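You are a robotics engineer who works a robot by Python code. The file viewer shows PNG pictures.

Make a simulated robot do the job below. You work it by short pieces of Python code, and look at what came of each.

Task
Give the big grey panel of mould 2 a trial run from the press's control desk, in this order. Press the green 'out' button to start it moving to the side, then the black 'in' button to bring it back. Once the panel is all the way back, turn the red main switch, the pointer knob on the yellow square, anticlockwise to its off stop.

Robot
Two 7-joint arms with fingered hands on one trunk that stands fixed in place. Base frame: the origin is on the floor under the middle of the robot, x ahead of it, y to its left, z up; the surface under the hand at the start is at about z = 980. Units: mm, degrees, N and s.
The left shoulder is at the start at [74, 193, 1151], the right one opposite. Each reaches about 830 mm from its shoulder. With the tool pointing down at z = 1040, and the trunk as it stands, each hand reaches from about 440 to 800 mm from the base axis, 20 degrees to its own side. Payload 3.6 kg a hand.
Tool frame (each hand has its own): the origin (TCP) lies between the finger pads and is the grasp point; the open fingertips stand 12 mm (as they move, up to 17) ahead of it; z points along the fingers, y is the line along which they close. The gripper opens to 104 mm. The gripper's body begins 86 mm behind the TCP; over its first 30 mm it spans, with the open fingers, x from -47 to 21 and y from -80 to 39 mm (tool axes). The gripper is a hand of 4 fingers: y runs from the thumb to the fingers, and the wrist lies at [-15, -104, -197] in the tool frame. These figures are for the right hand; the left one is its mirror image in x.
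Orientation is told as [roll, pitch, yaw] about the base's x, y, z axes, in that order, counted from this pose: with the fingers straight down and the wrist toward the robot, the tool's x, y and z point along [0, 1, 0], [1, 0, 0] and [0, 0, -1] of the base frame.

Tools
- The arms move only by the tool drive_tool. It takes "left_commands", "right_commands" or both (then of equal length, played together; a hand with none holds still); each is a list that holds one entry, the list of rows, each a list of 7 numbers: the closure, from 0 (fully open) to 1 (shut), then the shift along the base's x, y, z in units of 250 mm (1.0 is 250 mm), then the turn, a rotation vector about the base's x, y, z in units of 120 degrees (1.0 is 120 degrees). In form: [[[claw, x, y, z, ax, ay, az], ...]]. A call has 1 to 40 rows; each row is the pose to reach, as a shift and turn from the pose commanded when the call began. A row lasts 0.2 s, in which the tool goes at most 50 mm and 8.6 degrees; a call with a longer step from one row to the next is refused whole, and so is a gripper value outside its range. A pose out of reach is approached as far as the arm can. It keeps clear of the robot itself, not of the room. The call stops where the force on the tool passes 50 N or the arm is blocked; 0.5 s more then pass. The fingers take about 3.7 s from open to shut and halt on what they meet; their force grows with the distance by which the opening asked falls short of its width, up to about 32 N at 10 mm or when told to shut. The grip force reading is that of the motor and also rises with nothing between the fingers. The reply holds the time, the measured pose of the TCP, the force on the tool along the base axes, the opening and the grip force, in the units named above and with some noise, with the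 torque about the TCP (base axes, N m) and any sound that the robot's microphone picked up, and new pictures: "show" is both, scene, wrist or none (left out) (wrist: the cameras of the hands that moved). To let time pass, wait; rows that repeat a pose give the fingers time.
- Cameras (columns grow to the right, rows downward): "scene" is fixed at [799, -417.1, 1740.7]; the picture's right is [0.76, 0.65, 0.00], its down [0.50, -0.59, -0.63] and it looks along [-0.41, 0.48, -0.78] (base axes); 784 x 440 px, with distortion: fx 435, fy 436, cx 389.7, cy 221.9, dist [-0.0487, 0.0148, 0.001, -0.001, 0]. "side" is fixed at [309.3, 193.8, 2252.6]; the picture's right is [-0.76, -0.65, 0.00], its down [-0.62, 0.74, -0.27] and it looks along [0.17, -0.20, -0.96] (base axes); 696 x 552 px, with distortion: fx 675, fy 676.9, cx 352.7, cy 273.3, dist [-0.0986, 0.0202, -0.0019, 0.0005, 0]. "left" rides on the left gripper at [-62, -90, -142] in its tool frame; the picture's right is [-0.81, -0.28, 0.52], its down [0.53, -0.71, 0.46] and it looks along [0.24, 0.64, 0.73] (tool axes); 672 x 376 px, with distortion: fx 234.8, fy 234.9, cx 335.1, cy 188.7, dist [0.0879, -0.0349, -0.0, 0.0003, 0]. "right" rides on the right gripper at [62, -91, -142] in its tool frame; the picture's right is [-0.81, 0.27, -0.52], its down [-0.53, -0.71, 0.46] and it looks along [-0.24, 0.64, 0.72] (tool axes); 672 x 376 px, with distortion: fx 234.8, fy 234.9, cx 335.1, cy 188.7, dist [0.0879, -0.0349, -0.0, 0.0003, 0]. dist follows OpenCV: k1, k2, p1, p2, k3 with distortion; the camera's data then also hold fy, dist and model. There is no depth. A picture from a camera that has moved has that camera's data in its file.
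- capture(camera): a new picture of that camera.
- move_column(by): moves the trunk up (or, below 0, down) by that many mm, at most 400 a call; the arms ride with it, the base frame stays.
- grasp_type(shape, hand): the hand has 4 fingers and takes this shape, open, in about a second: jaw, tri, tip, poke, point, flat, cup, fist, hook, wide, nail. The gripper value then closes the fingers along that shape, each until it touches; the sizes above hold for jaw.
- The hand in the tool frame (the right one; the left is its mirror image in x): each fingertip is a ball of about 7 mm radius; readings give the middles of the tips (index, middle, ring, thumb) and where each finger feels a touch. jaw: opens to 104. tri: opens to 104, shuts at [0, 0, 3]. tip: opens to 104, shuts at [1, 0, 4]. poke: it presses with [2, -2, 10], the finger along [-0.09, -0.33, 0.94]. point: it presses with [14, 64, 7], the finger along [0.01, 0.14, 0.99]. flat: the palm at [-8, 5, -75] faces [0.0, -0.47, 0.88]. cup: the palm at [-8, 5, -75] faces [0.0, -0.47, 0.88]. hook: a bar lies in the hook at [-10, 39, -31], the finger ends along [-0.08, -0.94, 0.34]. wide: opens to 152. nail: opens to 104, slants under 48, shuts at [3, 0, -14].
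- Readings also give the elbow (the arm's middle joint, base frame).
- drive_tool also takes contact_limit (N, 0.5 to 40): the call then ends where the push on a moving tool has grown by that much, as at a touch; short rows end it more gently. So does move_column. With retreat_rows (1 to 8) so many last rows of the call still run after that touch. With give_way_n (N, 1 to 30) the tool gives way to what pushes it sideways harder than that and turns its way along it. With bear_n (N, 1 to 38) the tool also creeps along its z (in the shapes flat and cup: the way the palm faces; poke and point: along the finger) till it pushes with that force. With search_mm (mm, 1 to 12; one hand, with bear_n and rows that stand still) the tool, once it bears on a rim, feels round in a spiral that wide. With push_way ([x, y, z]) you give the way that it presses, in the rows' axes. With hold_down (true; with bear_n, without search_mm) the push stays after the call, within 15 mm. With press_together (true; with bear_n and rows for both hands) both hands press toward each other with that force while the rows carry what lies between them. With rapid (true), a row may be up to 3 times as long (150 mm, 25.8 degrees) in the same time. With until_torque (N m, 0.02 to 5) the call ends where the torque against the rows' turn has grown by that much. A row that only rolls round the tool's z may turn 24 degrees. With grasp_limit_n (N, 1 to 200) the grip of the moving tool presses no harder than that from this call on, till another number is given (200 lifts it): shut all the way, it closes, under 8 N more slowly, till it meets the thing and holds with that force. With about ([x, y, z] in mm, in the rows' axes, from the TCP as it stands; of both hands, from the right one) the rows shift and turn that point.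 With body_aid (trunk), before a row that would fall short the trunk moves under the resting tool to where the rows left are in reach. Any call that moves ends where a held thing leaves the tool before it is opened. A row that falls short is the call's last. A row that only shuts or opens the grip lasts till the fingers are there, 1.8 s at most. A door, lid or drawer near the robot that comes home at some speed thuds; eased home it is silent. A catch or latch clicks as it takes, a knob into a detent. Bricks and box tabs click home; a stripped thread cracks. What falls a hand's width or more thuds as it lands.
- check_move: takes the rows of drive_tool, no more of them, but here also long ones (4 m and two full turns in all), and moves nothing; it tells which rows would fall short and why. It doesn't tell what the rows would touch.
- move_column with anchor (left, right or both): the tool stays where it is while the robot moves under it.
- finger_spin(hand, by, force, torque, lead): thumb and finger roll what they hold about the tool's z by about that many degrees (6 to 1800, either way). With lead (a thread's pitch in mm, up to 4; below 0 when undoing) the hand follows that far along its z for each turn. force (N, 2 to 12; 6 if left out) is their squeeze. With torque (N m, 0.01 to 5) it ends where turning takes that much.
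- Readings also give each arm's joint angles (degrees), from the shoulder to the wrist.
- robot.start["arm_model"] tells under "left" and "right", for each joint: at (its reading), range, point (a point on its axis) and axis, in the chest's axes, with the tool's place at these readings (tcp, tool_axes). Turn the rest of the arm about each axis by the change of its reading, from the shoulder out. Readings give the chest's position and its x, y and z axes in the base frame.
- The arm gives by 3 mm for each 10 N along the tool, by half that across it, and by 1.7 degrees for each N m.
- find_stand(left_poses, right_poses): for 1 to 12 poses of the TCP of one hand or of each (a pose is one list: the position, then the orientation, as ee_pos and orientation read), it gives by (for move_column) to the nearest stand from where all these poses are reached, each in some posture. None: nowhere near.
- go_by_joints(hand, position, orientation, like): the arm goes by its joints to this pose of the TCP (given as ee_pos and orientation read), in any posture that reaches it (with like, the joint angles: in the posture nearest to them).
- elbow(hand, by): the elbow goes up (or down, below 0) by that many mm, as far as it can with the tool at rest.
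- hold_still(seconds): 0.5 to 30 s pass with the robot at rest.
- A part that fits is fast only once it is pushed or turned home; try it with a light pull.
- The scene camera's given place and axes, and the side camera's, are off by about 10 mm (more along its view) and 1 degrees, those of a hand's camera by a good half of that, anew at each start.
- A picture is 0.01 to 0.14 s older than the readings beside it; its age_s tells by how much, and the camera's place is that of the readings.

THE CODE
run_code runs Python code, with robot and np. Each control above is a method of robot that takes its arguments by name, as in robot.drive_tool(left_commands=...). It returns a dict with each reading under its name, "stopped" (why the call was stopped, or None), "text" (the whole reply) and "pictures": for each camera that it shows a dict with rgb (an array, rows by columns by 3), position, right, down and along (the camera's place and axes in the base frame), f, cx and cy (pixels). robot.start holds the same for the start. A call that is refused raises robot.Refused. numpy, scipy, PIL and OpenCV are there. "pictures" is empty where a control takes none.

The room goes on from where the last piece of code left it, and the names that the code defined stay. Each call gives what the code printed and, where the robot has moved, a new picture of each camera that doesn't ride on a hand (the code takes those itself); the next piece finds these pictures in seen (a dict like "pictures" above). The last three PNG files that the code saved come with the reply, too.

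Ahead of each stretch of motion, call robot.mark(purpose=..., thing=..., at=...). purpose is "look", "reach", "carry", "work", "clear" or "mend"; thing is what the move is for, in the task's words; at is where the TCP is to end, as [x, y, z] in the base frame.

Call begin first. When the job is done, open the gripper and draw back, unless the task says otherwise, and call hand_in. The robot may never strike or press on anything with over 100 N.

Request:
begin()

```text
The code runs in /workdir/runs/start0.
time_s: 0.0
left_ee_pos: [405.2, 200.2, 1242.0]
left_orientation: [0.1, 0.0, 0.0]
left_contact_force: [0.2, 0.0, 0.7]
left_moment: [0.0, 0.03, 0.01]
left_width: 103.5
left_finger_force: 0.0
left_shape: jaw
left_fingertips: [[-5.8, 58.3, 2.2], [11.7, 59.1, 4.8], [27.8, 60.3, -0.6], [0.3, -58.9, 2.3]]
left_joint angles: [143.3, 53.3, -55.2, 115.9, 93.6, -115.2, 61.1]
left_elbow: [255.7, 426.6, 1248.5]
right_ee_pos: [553.0, -183.3, 1326.4]
right_orientation: [-0.1, 0.1, 0.0]
right_contact_force: [0.4, -0.3, 0.2]
right_moment: [0.03, 0.02, 0.02]
right_width: 103.6
right_finger_force: 0.0
right_shape: jaw
right_fingertips: [[5.8, 57.4, 2.9], [-11.4, 59.5, 4.2], [-27.8, 59.6, 0.2], [0.0, -58.9, 2.8]]
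right_joint angles: [145.0, 27.8, -52.4, 68.7, 67.0, -115.2, 32.4]
right_elbow: [326.0, -317.2, 1290.1]
trunk travel left (down, up): [-384.0, 152.0]
chest position: [55.7, -0.6, 1161.2]
chest axes: [[0.8708, -0.0002, -0.4916], [0.0002, 1.0, 0.0], [0.4916, -0.0001, 0.8708]]
at 0 s; pictures: scene, side
```

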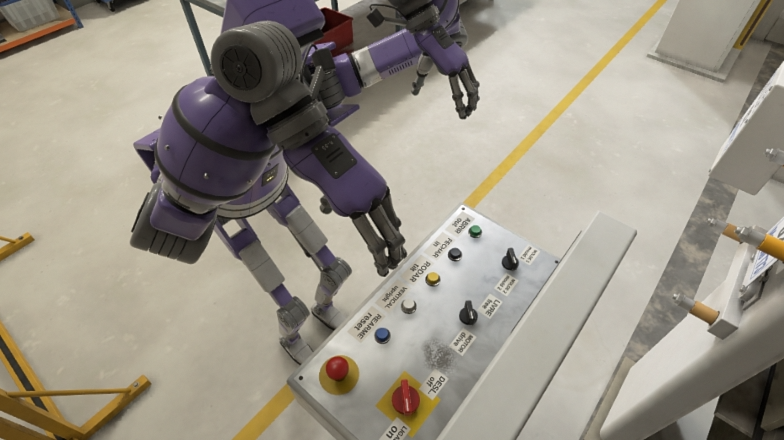

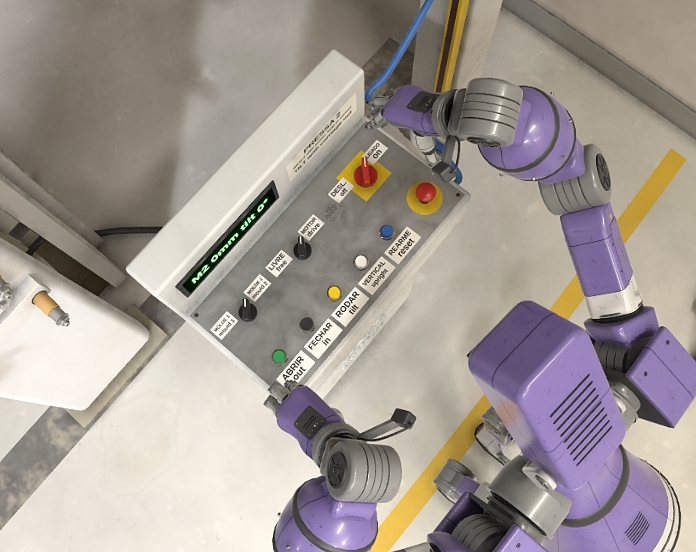

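```python
from PIL import Image
import cv2, os
print(robot.start.keys())
P={}
for c in ['scene','side','left','right']:
    r=robot.capture(camera=c)
    p=r['pictures'][c]; P[c]=p
    print(c,{k:v for k,v in p.items() if k!='rgb'})
    Image.fromarray(p['rgb']).save(f'{c}0.png')
def crop(p,box,s,name):
    im=Image.fromarray(p['rgb']).crop(box); im=im.resize((im.width*s,im.height*s),Image.LANCZOS); im.save(name)
crop(P['side'],(160,100,480,420),4,'a.png')
crop(P['scene'],(280,190,580,440),4,'b.png')
im=np.vstack([P['left']['rgb'],P['right']['rgb']]); Image.fromarray(im).resize((1344,1504),Image.LANCZOS).save('c.png')
print(robot.start['arm_model'])
```

```text
dict_keys(['stopped', 'text', 'time_s', 'left_ee_pos', 'left_orientation', 'left_contact_force', 'left_moment', 'left_width', 'left_finger_force', 'left_shape', 'left_fingertips', 'left_joint angles', 'left_elbow', 'right_ee_pos', 'right_orientation', 'right_contact_force', 'right_moment', 'right_width', 'right_finger_force', 'right_shape', 'right_fingertips', 'right_joint angles', 'right_elbow', 'trunk travel left (down, up)', 'chest position', 'chest axes', 'pictures', 'arm_model'])
scene {'position': array([ 799. , -417.1, 1740.7]), 'right': array([0.7619, 0.6476, 0.    ]), 'down': array([ 0.5023, -0.5909, -0.6313]), 'along': array([-0.4088,  0.481 , -0.7756]), 'f': 435.0, 'cx': 389.7, 'cy': 221.9, 'fy': 436.0, 'dist': array([-0.0487,  0.0148,  0.001 , -0.001 ,  0.    ]), 'model': 'radial', 'age_s': 0.052}
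side {'position': array([ 309.3,  193.8, 2252.6]), 'right': array([-0.7637, -0.6456,  0.    ]), 'down': array([-0.6222,  0.7361, -0.2664]), 'along': array([ 0.172 , -0.2035, -0.9639]), 'f': 675.0, 'cx': 352.7, 'cy': 273.3, 'fy': 676.9, 'dist': array([-0.0986,  0.0202, -0.0019,  0.0005,  0.    ]), 'model': 'radial', 'age_s': 0.103}
left {'position': array([ 315.5,  138.1, 1384.3]), 'right': array([-0.2752, -0.8101, -0.5176]), 'down': array([-0.7134,  0.5331, -0.4549]), 'along': array([ 0.6445,  0.244 , -0.7246]), 'f': 234.8, 'cx': 335.1, 'cy': 188.7, 'fy': 234.9, 'dist': array([ 0.0879, -0.0349, -0.    ,  0.0003,  0.    ]), 'model': 'radial', 'age_s': 0.037}
right {'position': array([ 462.2, -121.2, 1468.6]), 'right': array([ 0.2765, -0.8099,  0.5174]), 'down': array([-0.7118, -0.5343, -0.4559]), 'along': array([ 0.6457, -0.2422, -0.7242]), 'f': 234.8, 'cx': 335.1, 'cy': 188.7, 'fy': 234.9, 'dist': array([ 0.0879, -0.0349, -0.    ,  0.0003,  0.    ]), 'model': 'radial', 'age_s': 0.021}
{'left': {'at': [143.31, 53.31, -55.18, 115.94, 93.57, -115.17, 61.07], 'range': [[-66.0, 170.0], [-23.0, 147.0], [-147.0, 147.0], [2.0, 144.0], [-164.0, 164.0], [-115.0, 115.0], [-172.0, 172.0]], 'point': [[20.0, 124.6, 0.0], [20.0, 192.6, 0.0], [53.4, 267.7, 44.8], [129.5, 428.5, 174.8], [118.3, 370.3, 251.2], [76.3, 215.2, 363.2], [126.7, 215.2, 341.2]], 'axis': [[0.0, -1.0, 0.0], [-0.8019, 0.0, 0.5974], [-0.3569, -0.8019, -0.4791], [0.9319, -0.3411, -0.1233], [0.2142, 0.7919, -0.5719], [-0.3501, -0.4843, -0.8018], [-0.9164, -0.0001, 0.4003]], 'slides': [False, False, False, False, False, False, False], 'tcp': [264.2, 200.2, 242.6], 'tool_axes': [[-0.0004, 1.0, -0.0006], [0.8712, 0.0006, 0.491], [0.491, -0.0004, -0.8712]]}, 'right': {'at': [145.02, 27.78, -52.42, 68.74, 67.0, -115.17, 32.38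], 'range': [[-66.0, 170.0], [-23.0, 147.0], [-147.0, 147.0], [2.0, 144.0], [-164.0, 164.0], [-115.0, 115.0], [-172.0, 172.0]], 'point': [[20.0, -124.6, 0.0], [20.0, -192.6, 0.0], [67.5, -236.2, 67.8], [169.8, -317.6, 245.2], [178.9, -293.0, 338.2], [162.3, -198.2, 508.8], [212.8, -198.2, 486.8]], 'axis': [[0.0, -1.0, 0.0], [0.8194, 0.0, -0.5733], [0.5072, -0.4661, 0.7249], [-0.8123, -0.5396, 0.2214], [-0.0844, 0.4844, 0.8708], [0.2138, -0.8447, 0.4907], [0.9167, 0.0, -0.3995]], 'slides': [False, False, False, False, False, False, False], 'tcp': [350.3, -183.1, 388.4], 'tool_axes': [[0.0001, 1.0, 0.0003], [0.8707, -0.0002, 0.4917], [0.4917, 0.0002, -0.8707]]}}
at 0 s; pictures: a.png, b.png, c.png
```

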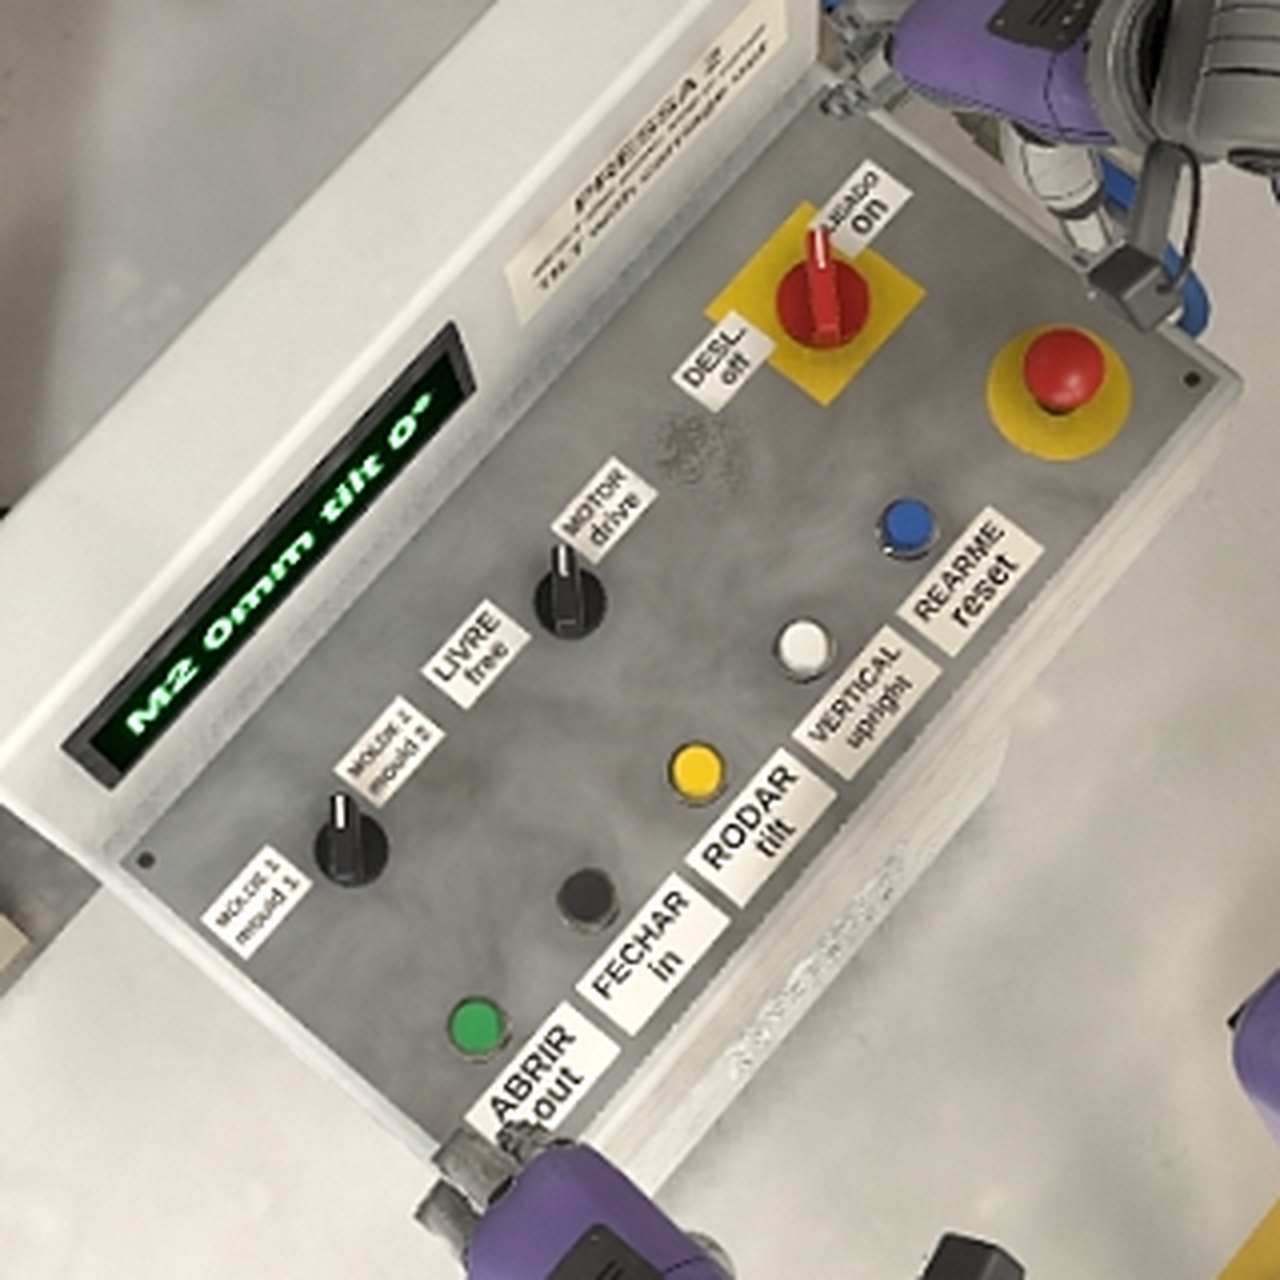

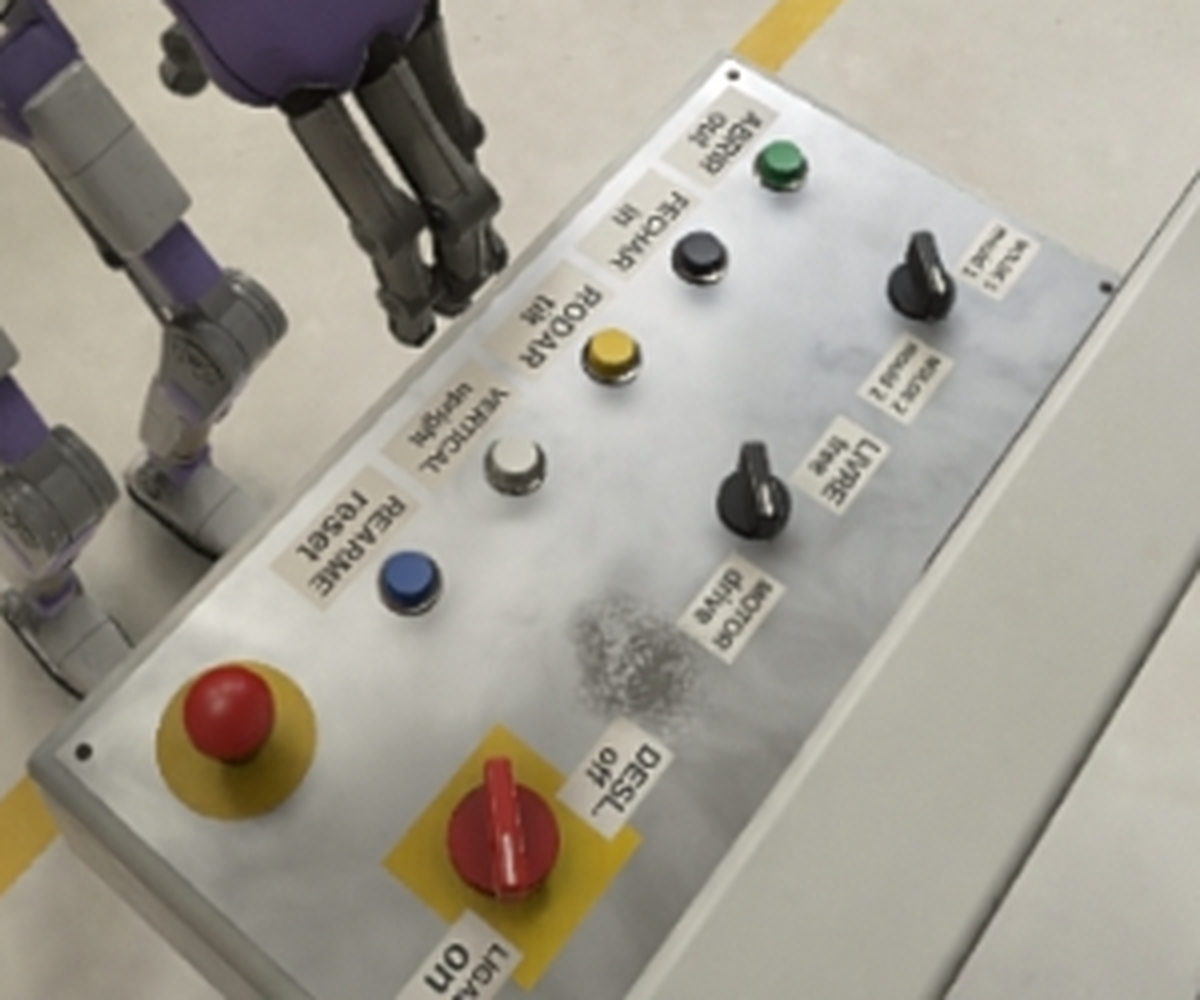

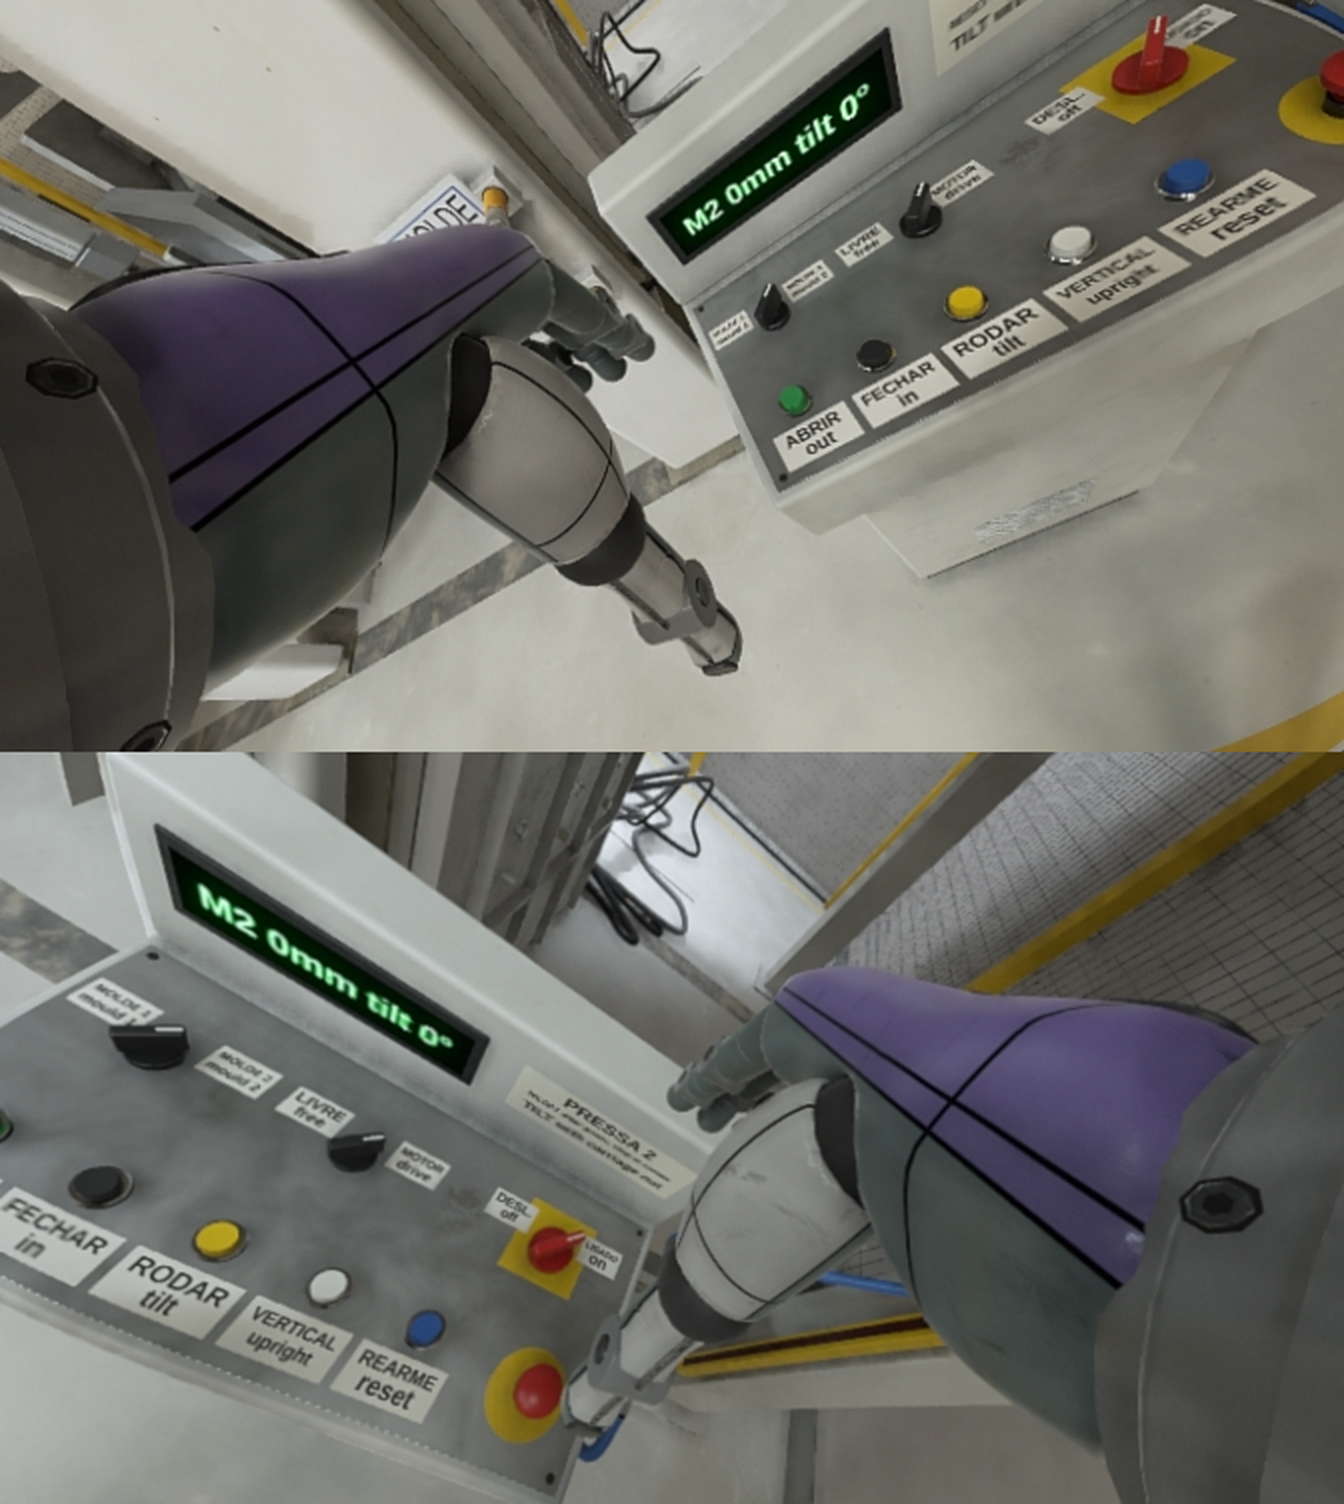

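```python
def avg(c,n=8):
    ims=[robot.capture(camera=c)['pictures'][c] for _ in range(n)]
    p=dict(ims[-1]); p['rgb']=np.mean([i['rgb'].astype(float) for i in ims],0).round().astype(np.uint8); return p
for c in P: P[c]=avg(c,5)
crop(P['left'],(332,0,672,260),4,'a.png')
crop(P['right'],(0,80,340,376),4,'b.png')
crop(P['right'],(235,145,355,285),10,'c.png')
```

```text
at 0 s; pictures: a.png, b.png, c.png
```

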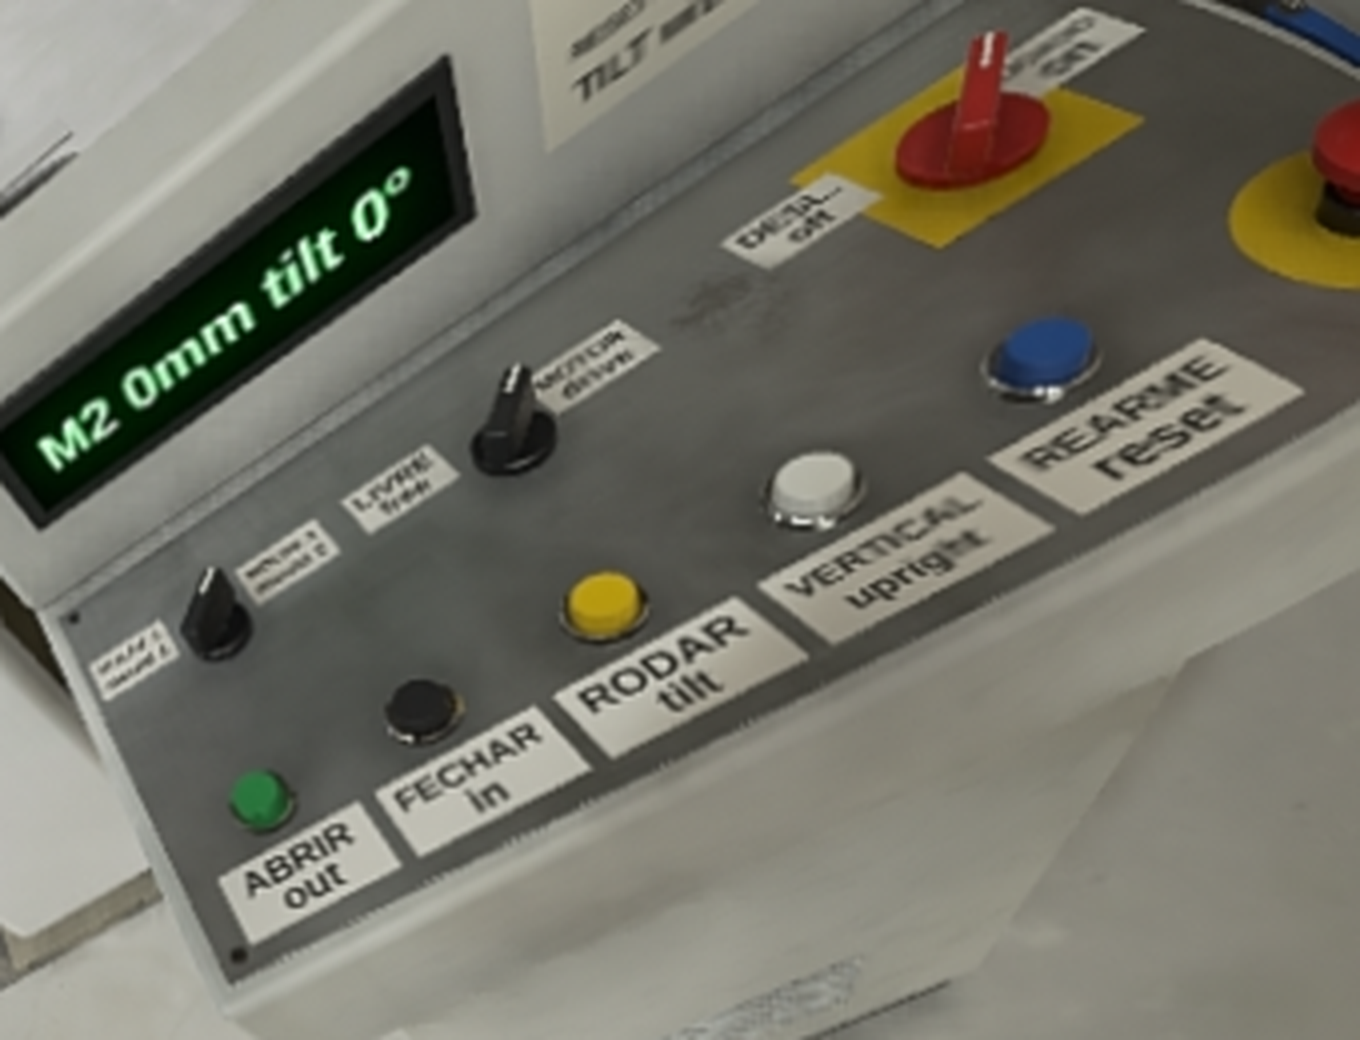

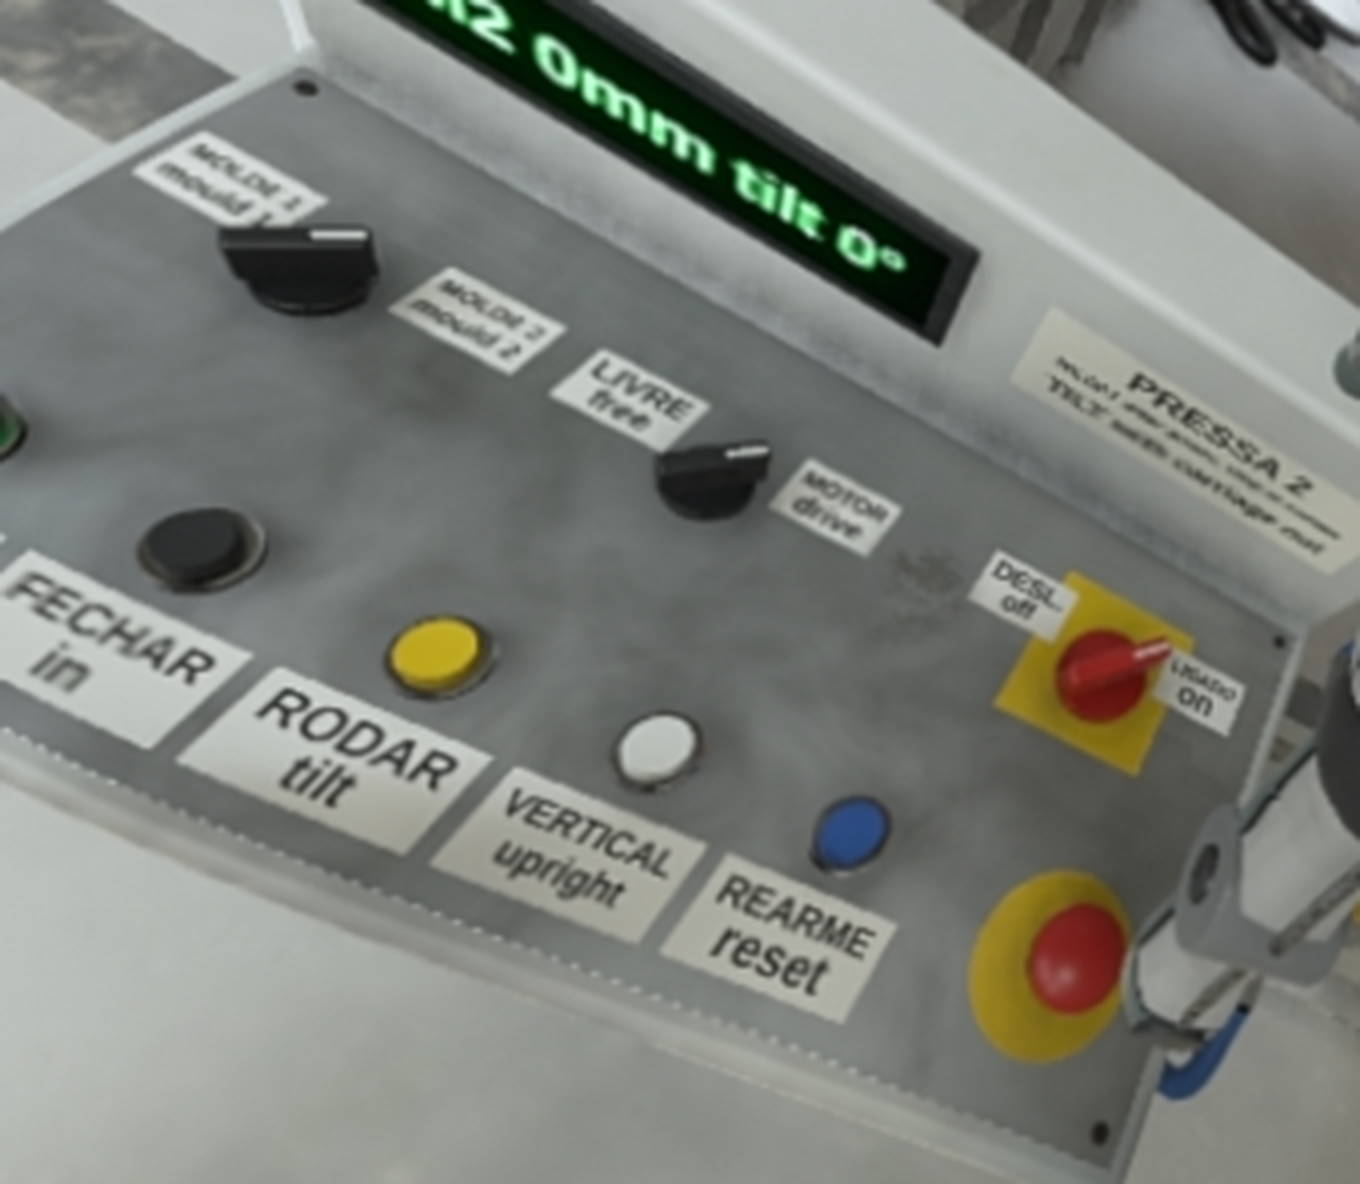

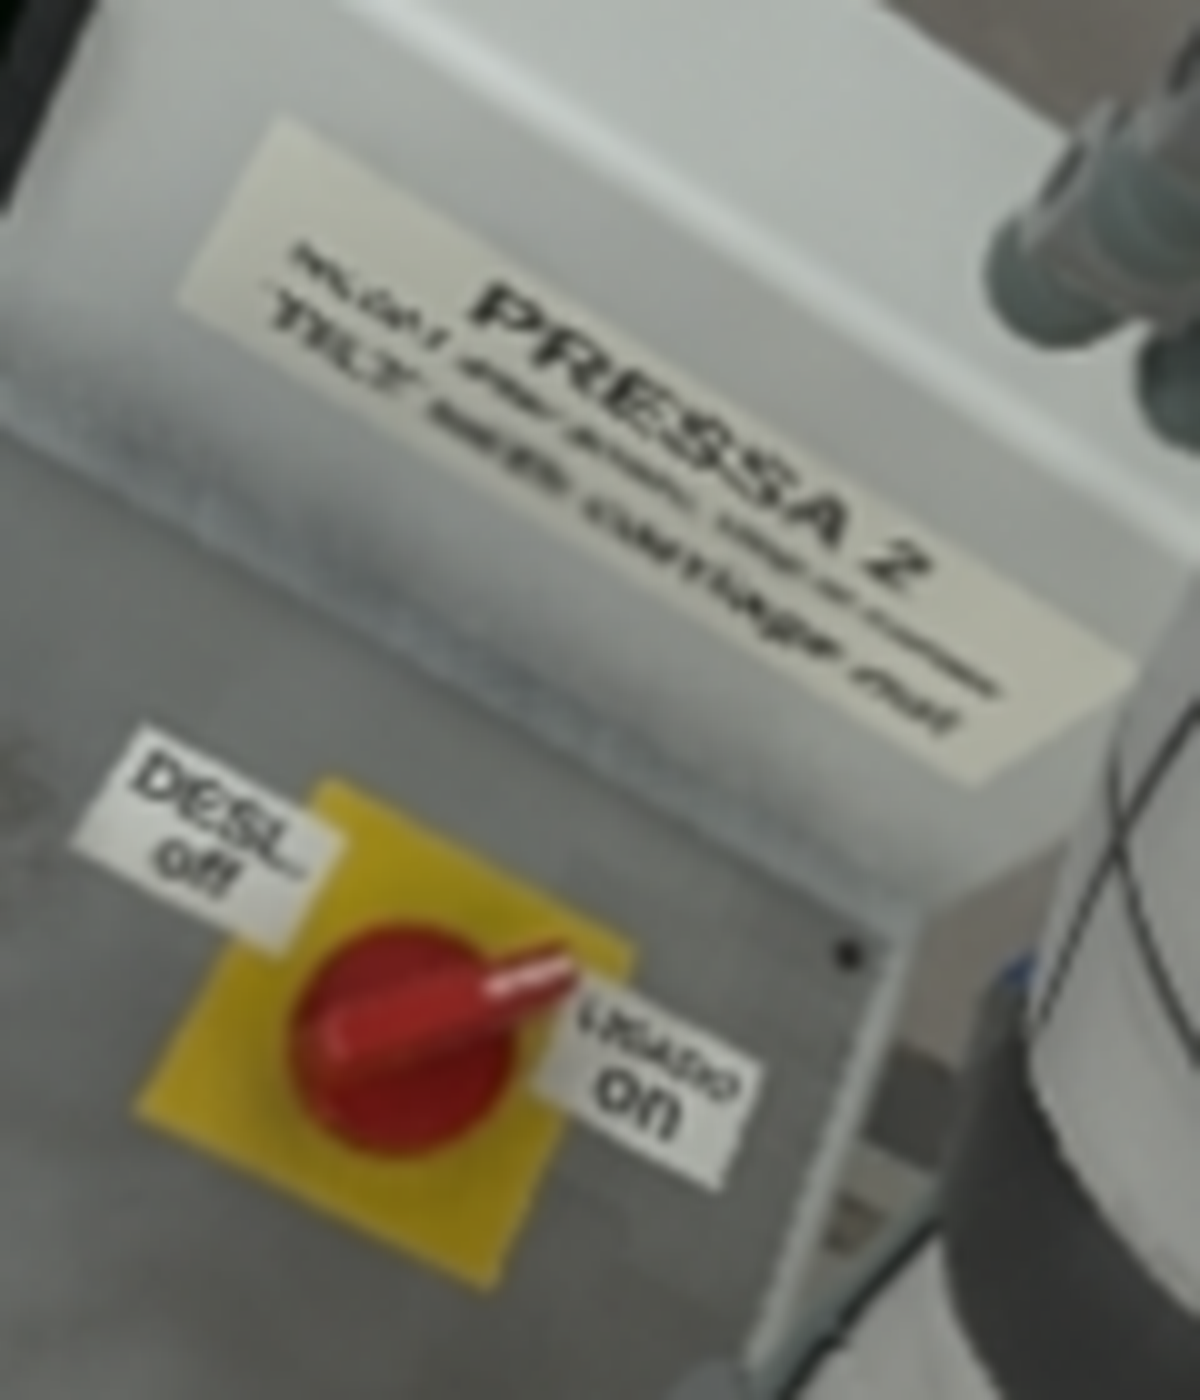

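```python
from scipy.optimize import least_squares
from scipy.spatial.transform import Rotation as Rot
np.set_printoptions(precision=2,suppress=True,linewidth=150)
def cv(o,s,d): return {k:(o[0]+u/s-0.5,o[1]+v/s-0.5) for k,(u,v) in d.items()}
obs={
'side':cv((160,100),4,dict(g=(477,1025),k=(585,897),y=(696,770),w=(804,646),b=(909,523),sBL=(146,860),sFR=(1192,379),qBR=(808,200),qFR=(926,292),qFL=(827,406),qBL=(706,313))),
'scene':cv((280,190),4,dict(g=(782,157),k=(702,249),y=(612,346),w=(514,456),b=(409,573),sFL=(733,75),sBL=(1106,287),sFR=(84,751),qFL=(499,724),qFR=(384,861),qBL=(642,840),qBR=(527,992))),
'left':cv((332,0),4,dict(g=(260,795),k=(421,703),y=(605,598),w=(816,478),b=(1048,346),sFL=(238,955),sBL=(73,617),qBL=(791,182),qFL=(938,248),qFR=(1145,121))),
'right':cv((0,80),4,dict(k=(192,543),y=(433,652),w=(657,747),b=(852,831),sBL=(306,88),sBR=(1279,640),sFR=(1100,1133),qBL=(1071,571),qBR=(1195,638),qFR=(1137,776),qFL=(994,704)))}
def camR(p): return np.array([p['right'],p['down'],p['along']])
def K(p): return np.array([[p['f'],0,p['cx']],[0,p['fy'],p['cy']],[0,0,1]])
def adj(p,d):
    q=dict(p); R=camR(p)@Rot.from_rotvec(np.radians(d[3:])).as_matrix().T
    q['right'],q['down'],q['along']=R; q['position']=p['position']+d[:3]; return q
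def proj(p,X):
    X=np.atleast_2d(X).astype(float); c=(X-p['position'])@camR(p).T
    u,_=cv2.projectPoints(c,np.zeros(3),np.zeros(3),K(p),np.array(p['dist'],float)); return u[:,0]
def ray(p,uv):
    n=cv2.undistortPointsIter(np.array([[uv]],float),K(p),np.array(p['dist'],float),None,None,(3,100,1e-9))[0,0]
    d=np.array([n[0],n[1],1])@camR(p); return d/np.linalg.norm(d)
def tri(l):
    A=np.zeros((3,3));b=np.zeros(3)
    for p,uv in l:
        d=ray(p,uv);M=np.eye(3)-np.outer(d,d);A+=M;b+=M@p['position']
    return np.linalg.solve(A,b)
names=sorted({k for o in obs.values() for k in o if sum(k in o2 for o2 in obs.values())>1})
X0={n:tri([(P[c],obs[c][n]) for c in obs if n in obs[c]]) for n in names}
cams=list(obs)
sig={'side':(7,0.7),'scene':(7,0.7),'left':(3.5,0.4),'right':(3.5,0.4)}
def res(x):
    r=[];X=x[24:].reshape(-1,3)
    for i,c in enumerate(cams):
        d=x[6*i:6*i+6];q=adj(P[c],d)
        r+=list(d[:3]/sig[c][0])+list(d[3:]/sig[c][1])
        for j,n in enumerate(names):
            if n in obs[c]: r+=list((proj(q,X[j])[0]-obs[c][n])/0.4)
    return np.array(r)
s=least_squares(res,np.r_[np.zeros(24),np.array([X0[n] for n in names]).ravel()])
print(s.cost,len(s.fun)); print(s.x[:24].reshape(4,6))
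cov=np.linalg.inv(s.jac.T@s.jac); sd=np.sqrt(np.diag(cov))[24:].reshape(-1,3)
X=dict(zip(names,s.x[24:].reshape(-1,3)))
for j,n in enumerate(names): print(n,X0[n],X[n],sd[j])
PA={c:adj(P[c],s.x[6*i:6*i+6]) for i,c in enumerate(cams)}
pts=np.array([X[n] for n in names if n[0] in 'sq']); c0=pts.mean(0); nrm=np.linalg.svd(pts-c0)[2][2]; nrm*=np.sign(nrm[2]); print(nrm*100,(pts-c0)@nrm,[(X[n]-c0)@nrm for n in 'gkywb'])
```

```text
18.904404201378544 110
[[-1.26  0.74 -4.87  1.29 -0.77 -0.18]
 [-5.75  5.13  5.57  0.38  0.73 -0.66]
 [-0.8   4.34 -0.   -0.17  0.24  0.75]
 [ 2.55 -5.81 -0.17 -0.16  0.06 -0.4 ]]
b [ 551.12 -161.15  992.27] [ 550.37 -148.85 1000.06] [3.25 3.22 4.59]
g [550.66 152.   993.84] [ 549.87  168.58 1001.41] [3.36 3.34 4.96]
k [ 548.95   78.28 1000.76] [550.57  89.9  999.7 ] [3.26 3.18 4.73]
qBL [ 703.87 -185.9   983.09] [ 702.53 -174.42  987.34] [3.73 3.45 4.91]
qBR [ 705.48 -266.17  978.96] [ 702.29 -253.39  988.67] [3.78 3.65 4.99]
qFL [ 625.14 -186.19  981.04] [ 623.84 -173.95  987.59] [3.47 3.36 4.79]
qFR [ 625.7  -266.45  979.41] [ 623.27 -252.37  988.78] [3.54 3.56 4.88]
sBL [721.43 196.95 998.7 ] [727.54 211.51 991.35] [3.95 3.68 5.11]
sFL [499.91 205.96 973.08] [491.43 211.93 990.55] [3.35 3.55 5.37]
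sFR [ 491.26 -318.63  966.64] [ 491.43 -300.48  989.16] [3.38 3.64 4.99]
w [550.26 -80.76 995.27] [ 550.28  -69.51 1000.24] [3.21 3.11 4.58]
y [549.18  -0.57 999.15] [ 549.96   10.49 1001.02] [3.22 3.09 4.62]
[  0.24  -0.51 100.  ] [-1.18  0.56 -1.11  0.47  0.92 -0.45  0.79] [np.float64(10.773137983218664), np.float64(9.46783602760529), np.float64(11.197373571066686), np.float64(10.825477070317783), np.float64(11.057179492005917)]
at 0 s; pictures: none, as the robot has not moved
```

```python
def tile(items,name,W=600):
    ims=[]
    for p,cx,cy,h in items:
        x0,y0=int(cx-h),int(cy-h)
        im=Image.fromarray(p['rgb']).crop((x0,y0,x0+2*h,y0+2*h)).resize((W,W),Image.BICUBIC); ims.append(np.array(im)); print((x0,y0),W/(2*h))
    if len(ims)==4: out=np.vstack([np.hstack(ims[:2]),np.hstack(ims[2:])])
    else: out=np.hstack(ims)
    Image.fromarray(out).save(name)
tile([(P['side'],365,173,25),(P['scene'],406,398,25),(P['left'],575,28,25),(P['right'],277,248,25)],'a.png')
def onz(p,uv,z):
    d=ray(p,uv); return p['position']+d*(z-p['position'][2])/d[2]
for c in obs:
    print(c,[onz(P[c],obs[c][n],1000) for n in 'kb'],[onz(P[c],obs[c][n],993) for n in 'kb'])
```

```text
(340, 148) 12.0
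(381, 373) 12.0
(550, 3) 12.0
(252, 223) 12.0
side [array([ 536.89,   61.92, 1000.  ]), array([ 538.19, -180.41, 1000.  ])] [array([538.16,  61.18, 993.  ]), array([ 539.47, -182.5 ,  993.  ])]
scene [array([ 563.99,   69.43, 1000.  ]), array([ 565.9 , -165.11, 1000.  ])] [array([561.77,  74.03, 993.  ]), array([ 563.7 , -162.73,  993.  ])]
left [array([ 552.61,   83.17, 1000.  ]), array([ 548.89, -155.15, 1000.  ])] [array([556.93,  82.17, 993.  ]), array([ 553.14, -160.5 ,  993.  ])]
right [array([ 546.77,   97.62, 1000.  ]), array([ 548.49, -140.9 , 1000.  ])] [array([548.03, 100.88, 993.  ]), array([ 549.78, -141.2 ,  993.  ])]
at 0 s; pictures: a.png
```

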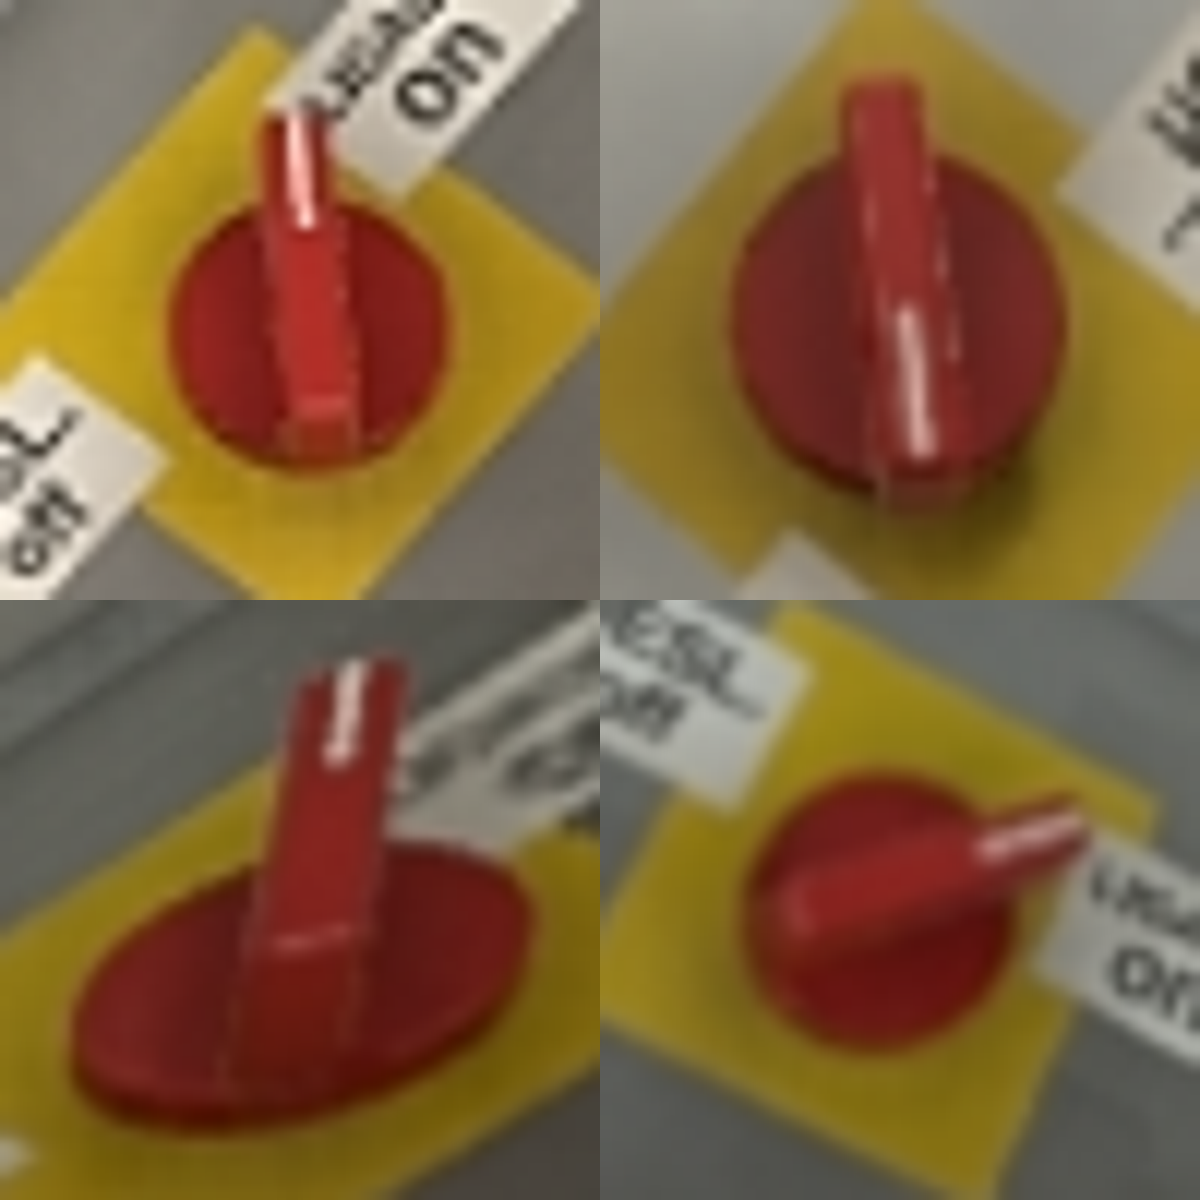

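```python
O={'side':((340,148),(0,0)),'scene':((381,373),(600,0)),'left':((550,3),(0,600)),'right':((252,223),(600,600))}
def t4(d):
    l=[]
    for c,(u,v) in d.items():
        o,t=O[c]; l.append((PA[c],(o[0]+(u-t[0])/12-.5,o[1]+(v-t[1])/12-.5)))
    x=tri(l); return x,[np.linalg.norm(proj(p,x)[0]-uv).round(2) for p,uv in l]
print('stripe tip',t4(dict(side=(296,112),scene=(923,458),left=(352,662),right=(1083,820))))
print('stripe in',t4(dict(side=(306,228),scene=(905,308),left=(338,766),right=(978,853))))
print('tail top',t4(dict(side=(321,405),scene=(880,77),left=(315,940),right=(795,908))))
print('disc',t4(dict(side=(309,333),scene=(898,318),left=(304,978),right=(880,912))))
# riser corners
for nm,d in dict(topFL=dict(side=(157,281),scene=(599,211)),topBL=dict(side=(127,252),scene=(636,230))).items():
    l=[(PA[c],uv) for c,uv in d.items()];x=tri(l);print(nm,x,[np.linalg.norm(proj(p,x)[0]-uv).round(2) for p,uv in l])
for yaw in [-135,-90,-45,0,45,90,135]:
    print(yaw,robot.find_stand(right_poses=[[663,-214,1010,0,0,yaw]])['text'])
print(robot.find_stand(left_poses=[[550,168,1010,0,0,0],[550,90,1010,0,0,0]])['text'])
print(robot.find_stand(left_poses=[[550,168,1010,0,-20,0],[550,90,1010,0,-20,0]])['text'])
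```

```text
stripe tip (array([ 676.85, -232.73, 1022.08]), [np.float64(0.18), np.float64(0.24), np.float64(0.43), np.float64(0.31)])
stripe in (array([ 662.71, -218.6 , 1021.52]), [np.float64(0.11), np.float64(0.3), np.float64(0.28), np.float64(0.07)])
tail top (array([ 640.41, -196.1 , 1020.95]), [np.float64(0.35), np.float64(0.33), np.float64(0.36), np.float64(0.14)])
disc (array([ 657.55, -213.43,  995.23]), [np.float64(0.27), np.float64(0.19), np.float64(0.49), np.float64(0.37)])
topFL [ 755.36  210.21 1173.17] [np.float64(0.52), np.float64(0.48)]
topBL [ 824.88  206.14 1178.73] [np.float64(2.49), np.float64(2.63)]
-135 by: None
-90 by: None
-45 by: 0.0
0 by: 0.0
45 by: 0.0
90 by: None
135 by: None
by: 0.0
by: 0.0
at 0 s; pictures: scene, side
```

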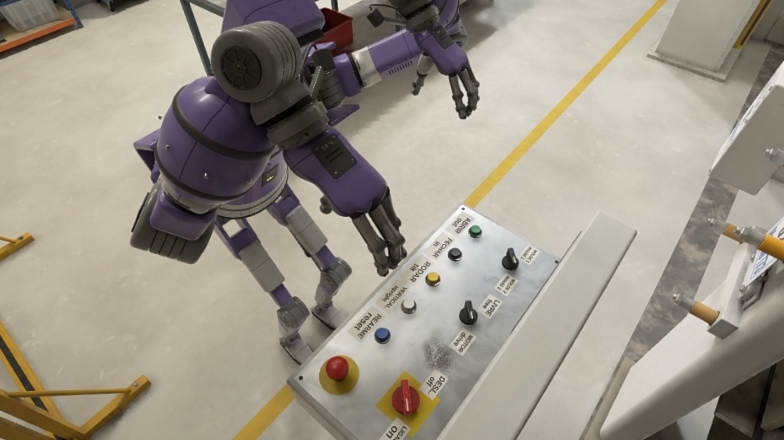

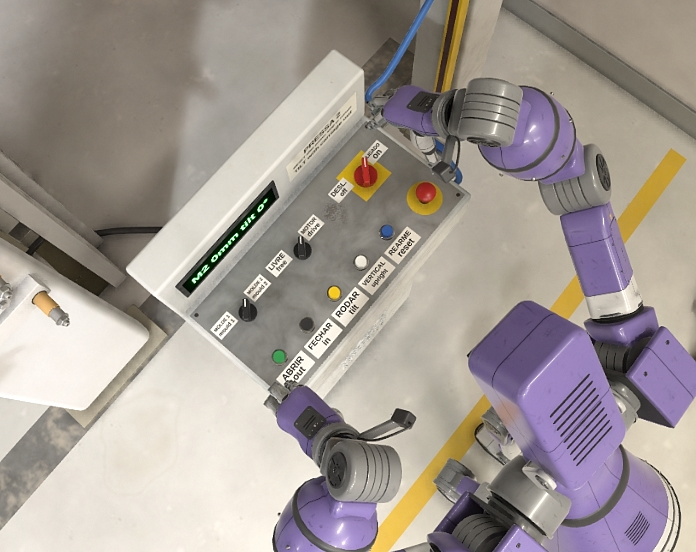

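```python
R0=np.array([[0,1,0],[1,0,0],[0,0,-1.]]).T
def Rof(o): return Rot.from_euler('xyz',o,degrees=True).as_matrix()@R0
def Oof(R): return Rot.from_matrix(R@R0.T).as_euler('xyz',degrees=True)
def Rz(a): return Rot.from_euler('z',a,degrees=True).as_matrix()
kn=np.array([658,-214,1010.])
for pitch in [0,10,20]:
  for roll in [0,-10,-20,-30,-40]:
    out=[]
    for yaw in [45,70,90,110,135]:
        out.append(robot.find_stand(right_poses=[[*kn,roll,pitch,yaw]])['by'])
    print(pitch,roll,out)
for yaw in [-80,-70,-60,-50,50,60,70,80]:
    print(yaw,robot.find_stand(right_poses=[[*kn,0,0,yaw]])['by'])
```

```text
0 0 [0.0, None, None, None, None]
0 -10 [0.0, 0.0, None, None, None]
0 -20 [0.0, 0.0, 0.0, None, None]
0 -30 [0.0, 0.0, 0.0, 0.0, None]
0 -40 [0.0, 0.0, 0.0, 0.0, None]
10 0 [0.0, None, None, None, None]
10 -10 [0.0, 0.0, None, None, None]
10 -20 [0.0, 0.0, 0.0, 0.0, None]
10 -30 [0.0, 0.0, 0.0, 0.0, None]
10 -40 [0.0, 0.0, 0.0, 0.0, None]
20 0 [None, None, None, None, None]
20 -10 [0.0, 0.0, None, None, None]
20 -20 [0.0, 0.0, 0.0, 0.0, None]
20 -30 [0.0, 0.0, 0.0, 0.0, 0.0]
20 -40 [0.0, 0.0, 0.0, 0.0, 0.0]
-80 0.0
-70 0.0
-60 0.0
-50 0.0
50 0.0
60 0.0
70 None
80 None
at 0 s; pictures: scene, side
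```

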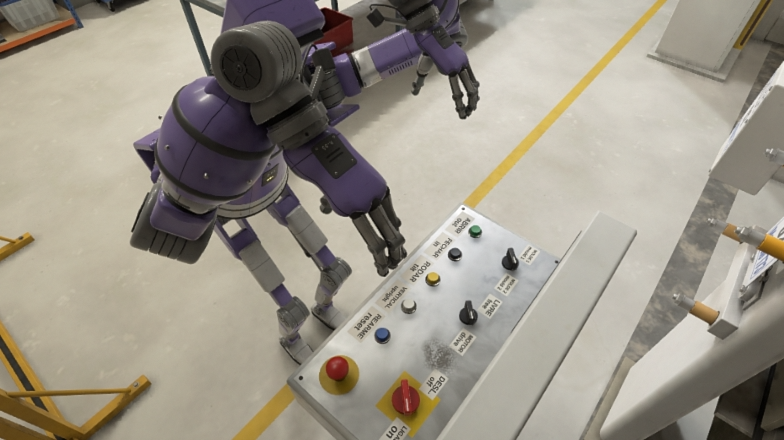

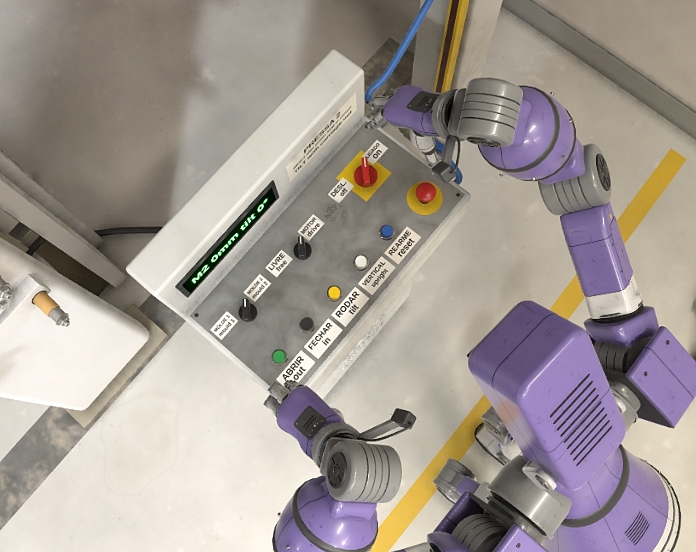

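```python
S=dict(robot.start)
def upd(r):
    S.update({k:v for k,v in r.items() if k not in('pictures',)}); return r
def pose(h): return np.array(S[h+'_ee_pos'],float),Rof(S[h+'_orientation'])
def rows_to(h,p1,R1,n,claw=0,via=None,claw0=None):
    p0,Rc=pose(h); rv=Rot.from_matrix(R1@Rc.T).as_rotvec(degrees=True) if R1 is not None else np.zeros(3); rows=[]
    for i in range(1,n+1):
        t=i/n; s=t*t*(3-2*t)
        p=p0+(np.array(p1)-p0)*s if via is None else (1-s)**2*p0+2*s*(1-s)*np.array(via)+s*s*np.array(p1)
        c=claw if claw0 is None else claw0+(claw-claw0)*min(1,1.3*t)
        rows.append([float(c),*map(float,(p-p0)/250),*map(float,rv*s/120)])
    return rows
def show(r,h):
    print('stopped',r['stopped'],'t',r['time_s'])
    for l in r['text'].split('\n'):
        o='right' if h=='left' else 'left'
        if not l.startswith(o): print(l)
robot.mark(purpose='reach',thing="green 'out' button",at=[550,168,1045])
r=upd(robot.grasp_type(shape='poke',hand='left')); show(r,'left')
RL=Rof([0,-12,0]); tipL=np.array([-2,-2,10.])
tgt=X['g']+[0,0,40]-RL@tipL
rows=rows_to('left',tgt,RL,12,via=[535,172,1190])
print(robot.check_move(left_commands=[rows])['text'])
```

```text
stopped None t 1.6
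time_s: 1.6
left_ee_pos: [405.1, 200.3, 1242.0]
left_orientation: [0.1, 0.0, 0.0]
left_contact_force: [0.1, -0.4, -0.5]
left_moment: [0.0, 0.04, 0.0]
left_width: 0.0
left_finger_force: 0.1
left_shape: poke
left_fingertips: [[-1.2, 6.3, 4.4], [8.9, -2.9, -45.0], [24.5, -6.6, -52.5], [-11.3, 0.9, -38.8]]
left_joint angles: [143.3, 53.3, -55.2, 116.0, 93.6, -115.2, 61.1]
left_elbow: [254.5, 427.3, 1248.1]
trunk travel left (down, up): [-384.0, 152.0]
chest position: [55.7, -0.6, 1161.2]
chest axes: [[0.8709, 0.0, -0.4915], [0.0, 1.0, 0.0], [0.4915, 0.0, 0.8709]]
every row is in reach
left fingertips at the last pose, as now bent (base frame): [[557.0, 169.0, 1048.0], [538.0, 180.0, 1095.0], [532.0, 196.0, 1101.0], [543.0, 161.0, 1090.0]]
at 2 s; pictures: scene, side
```

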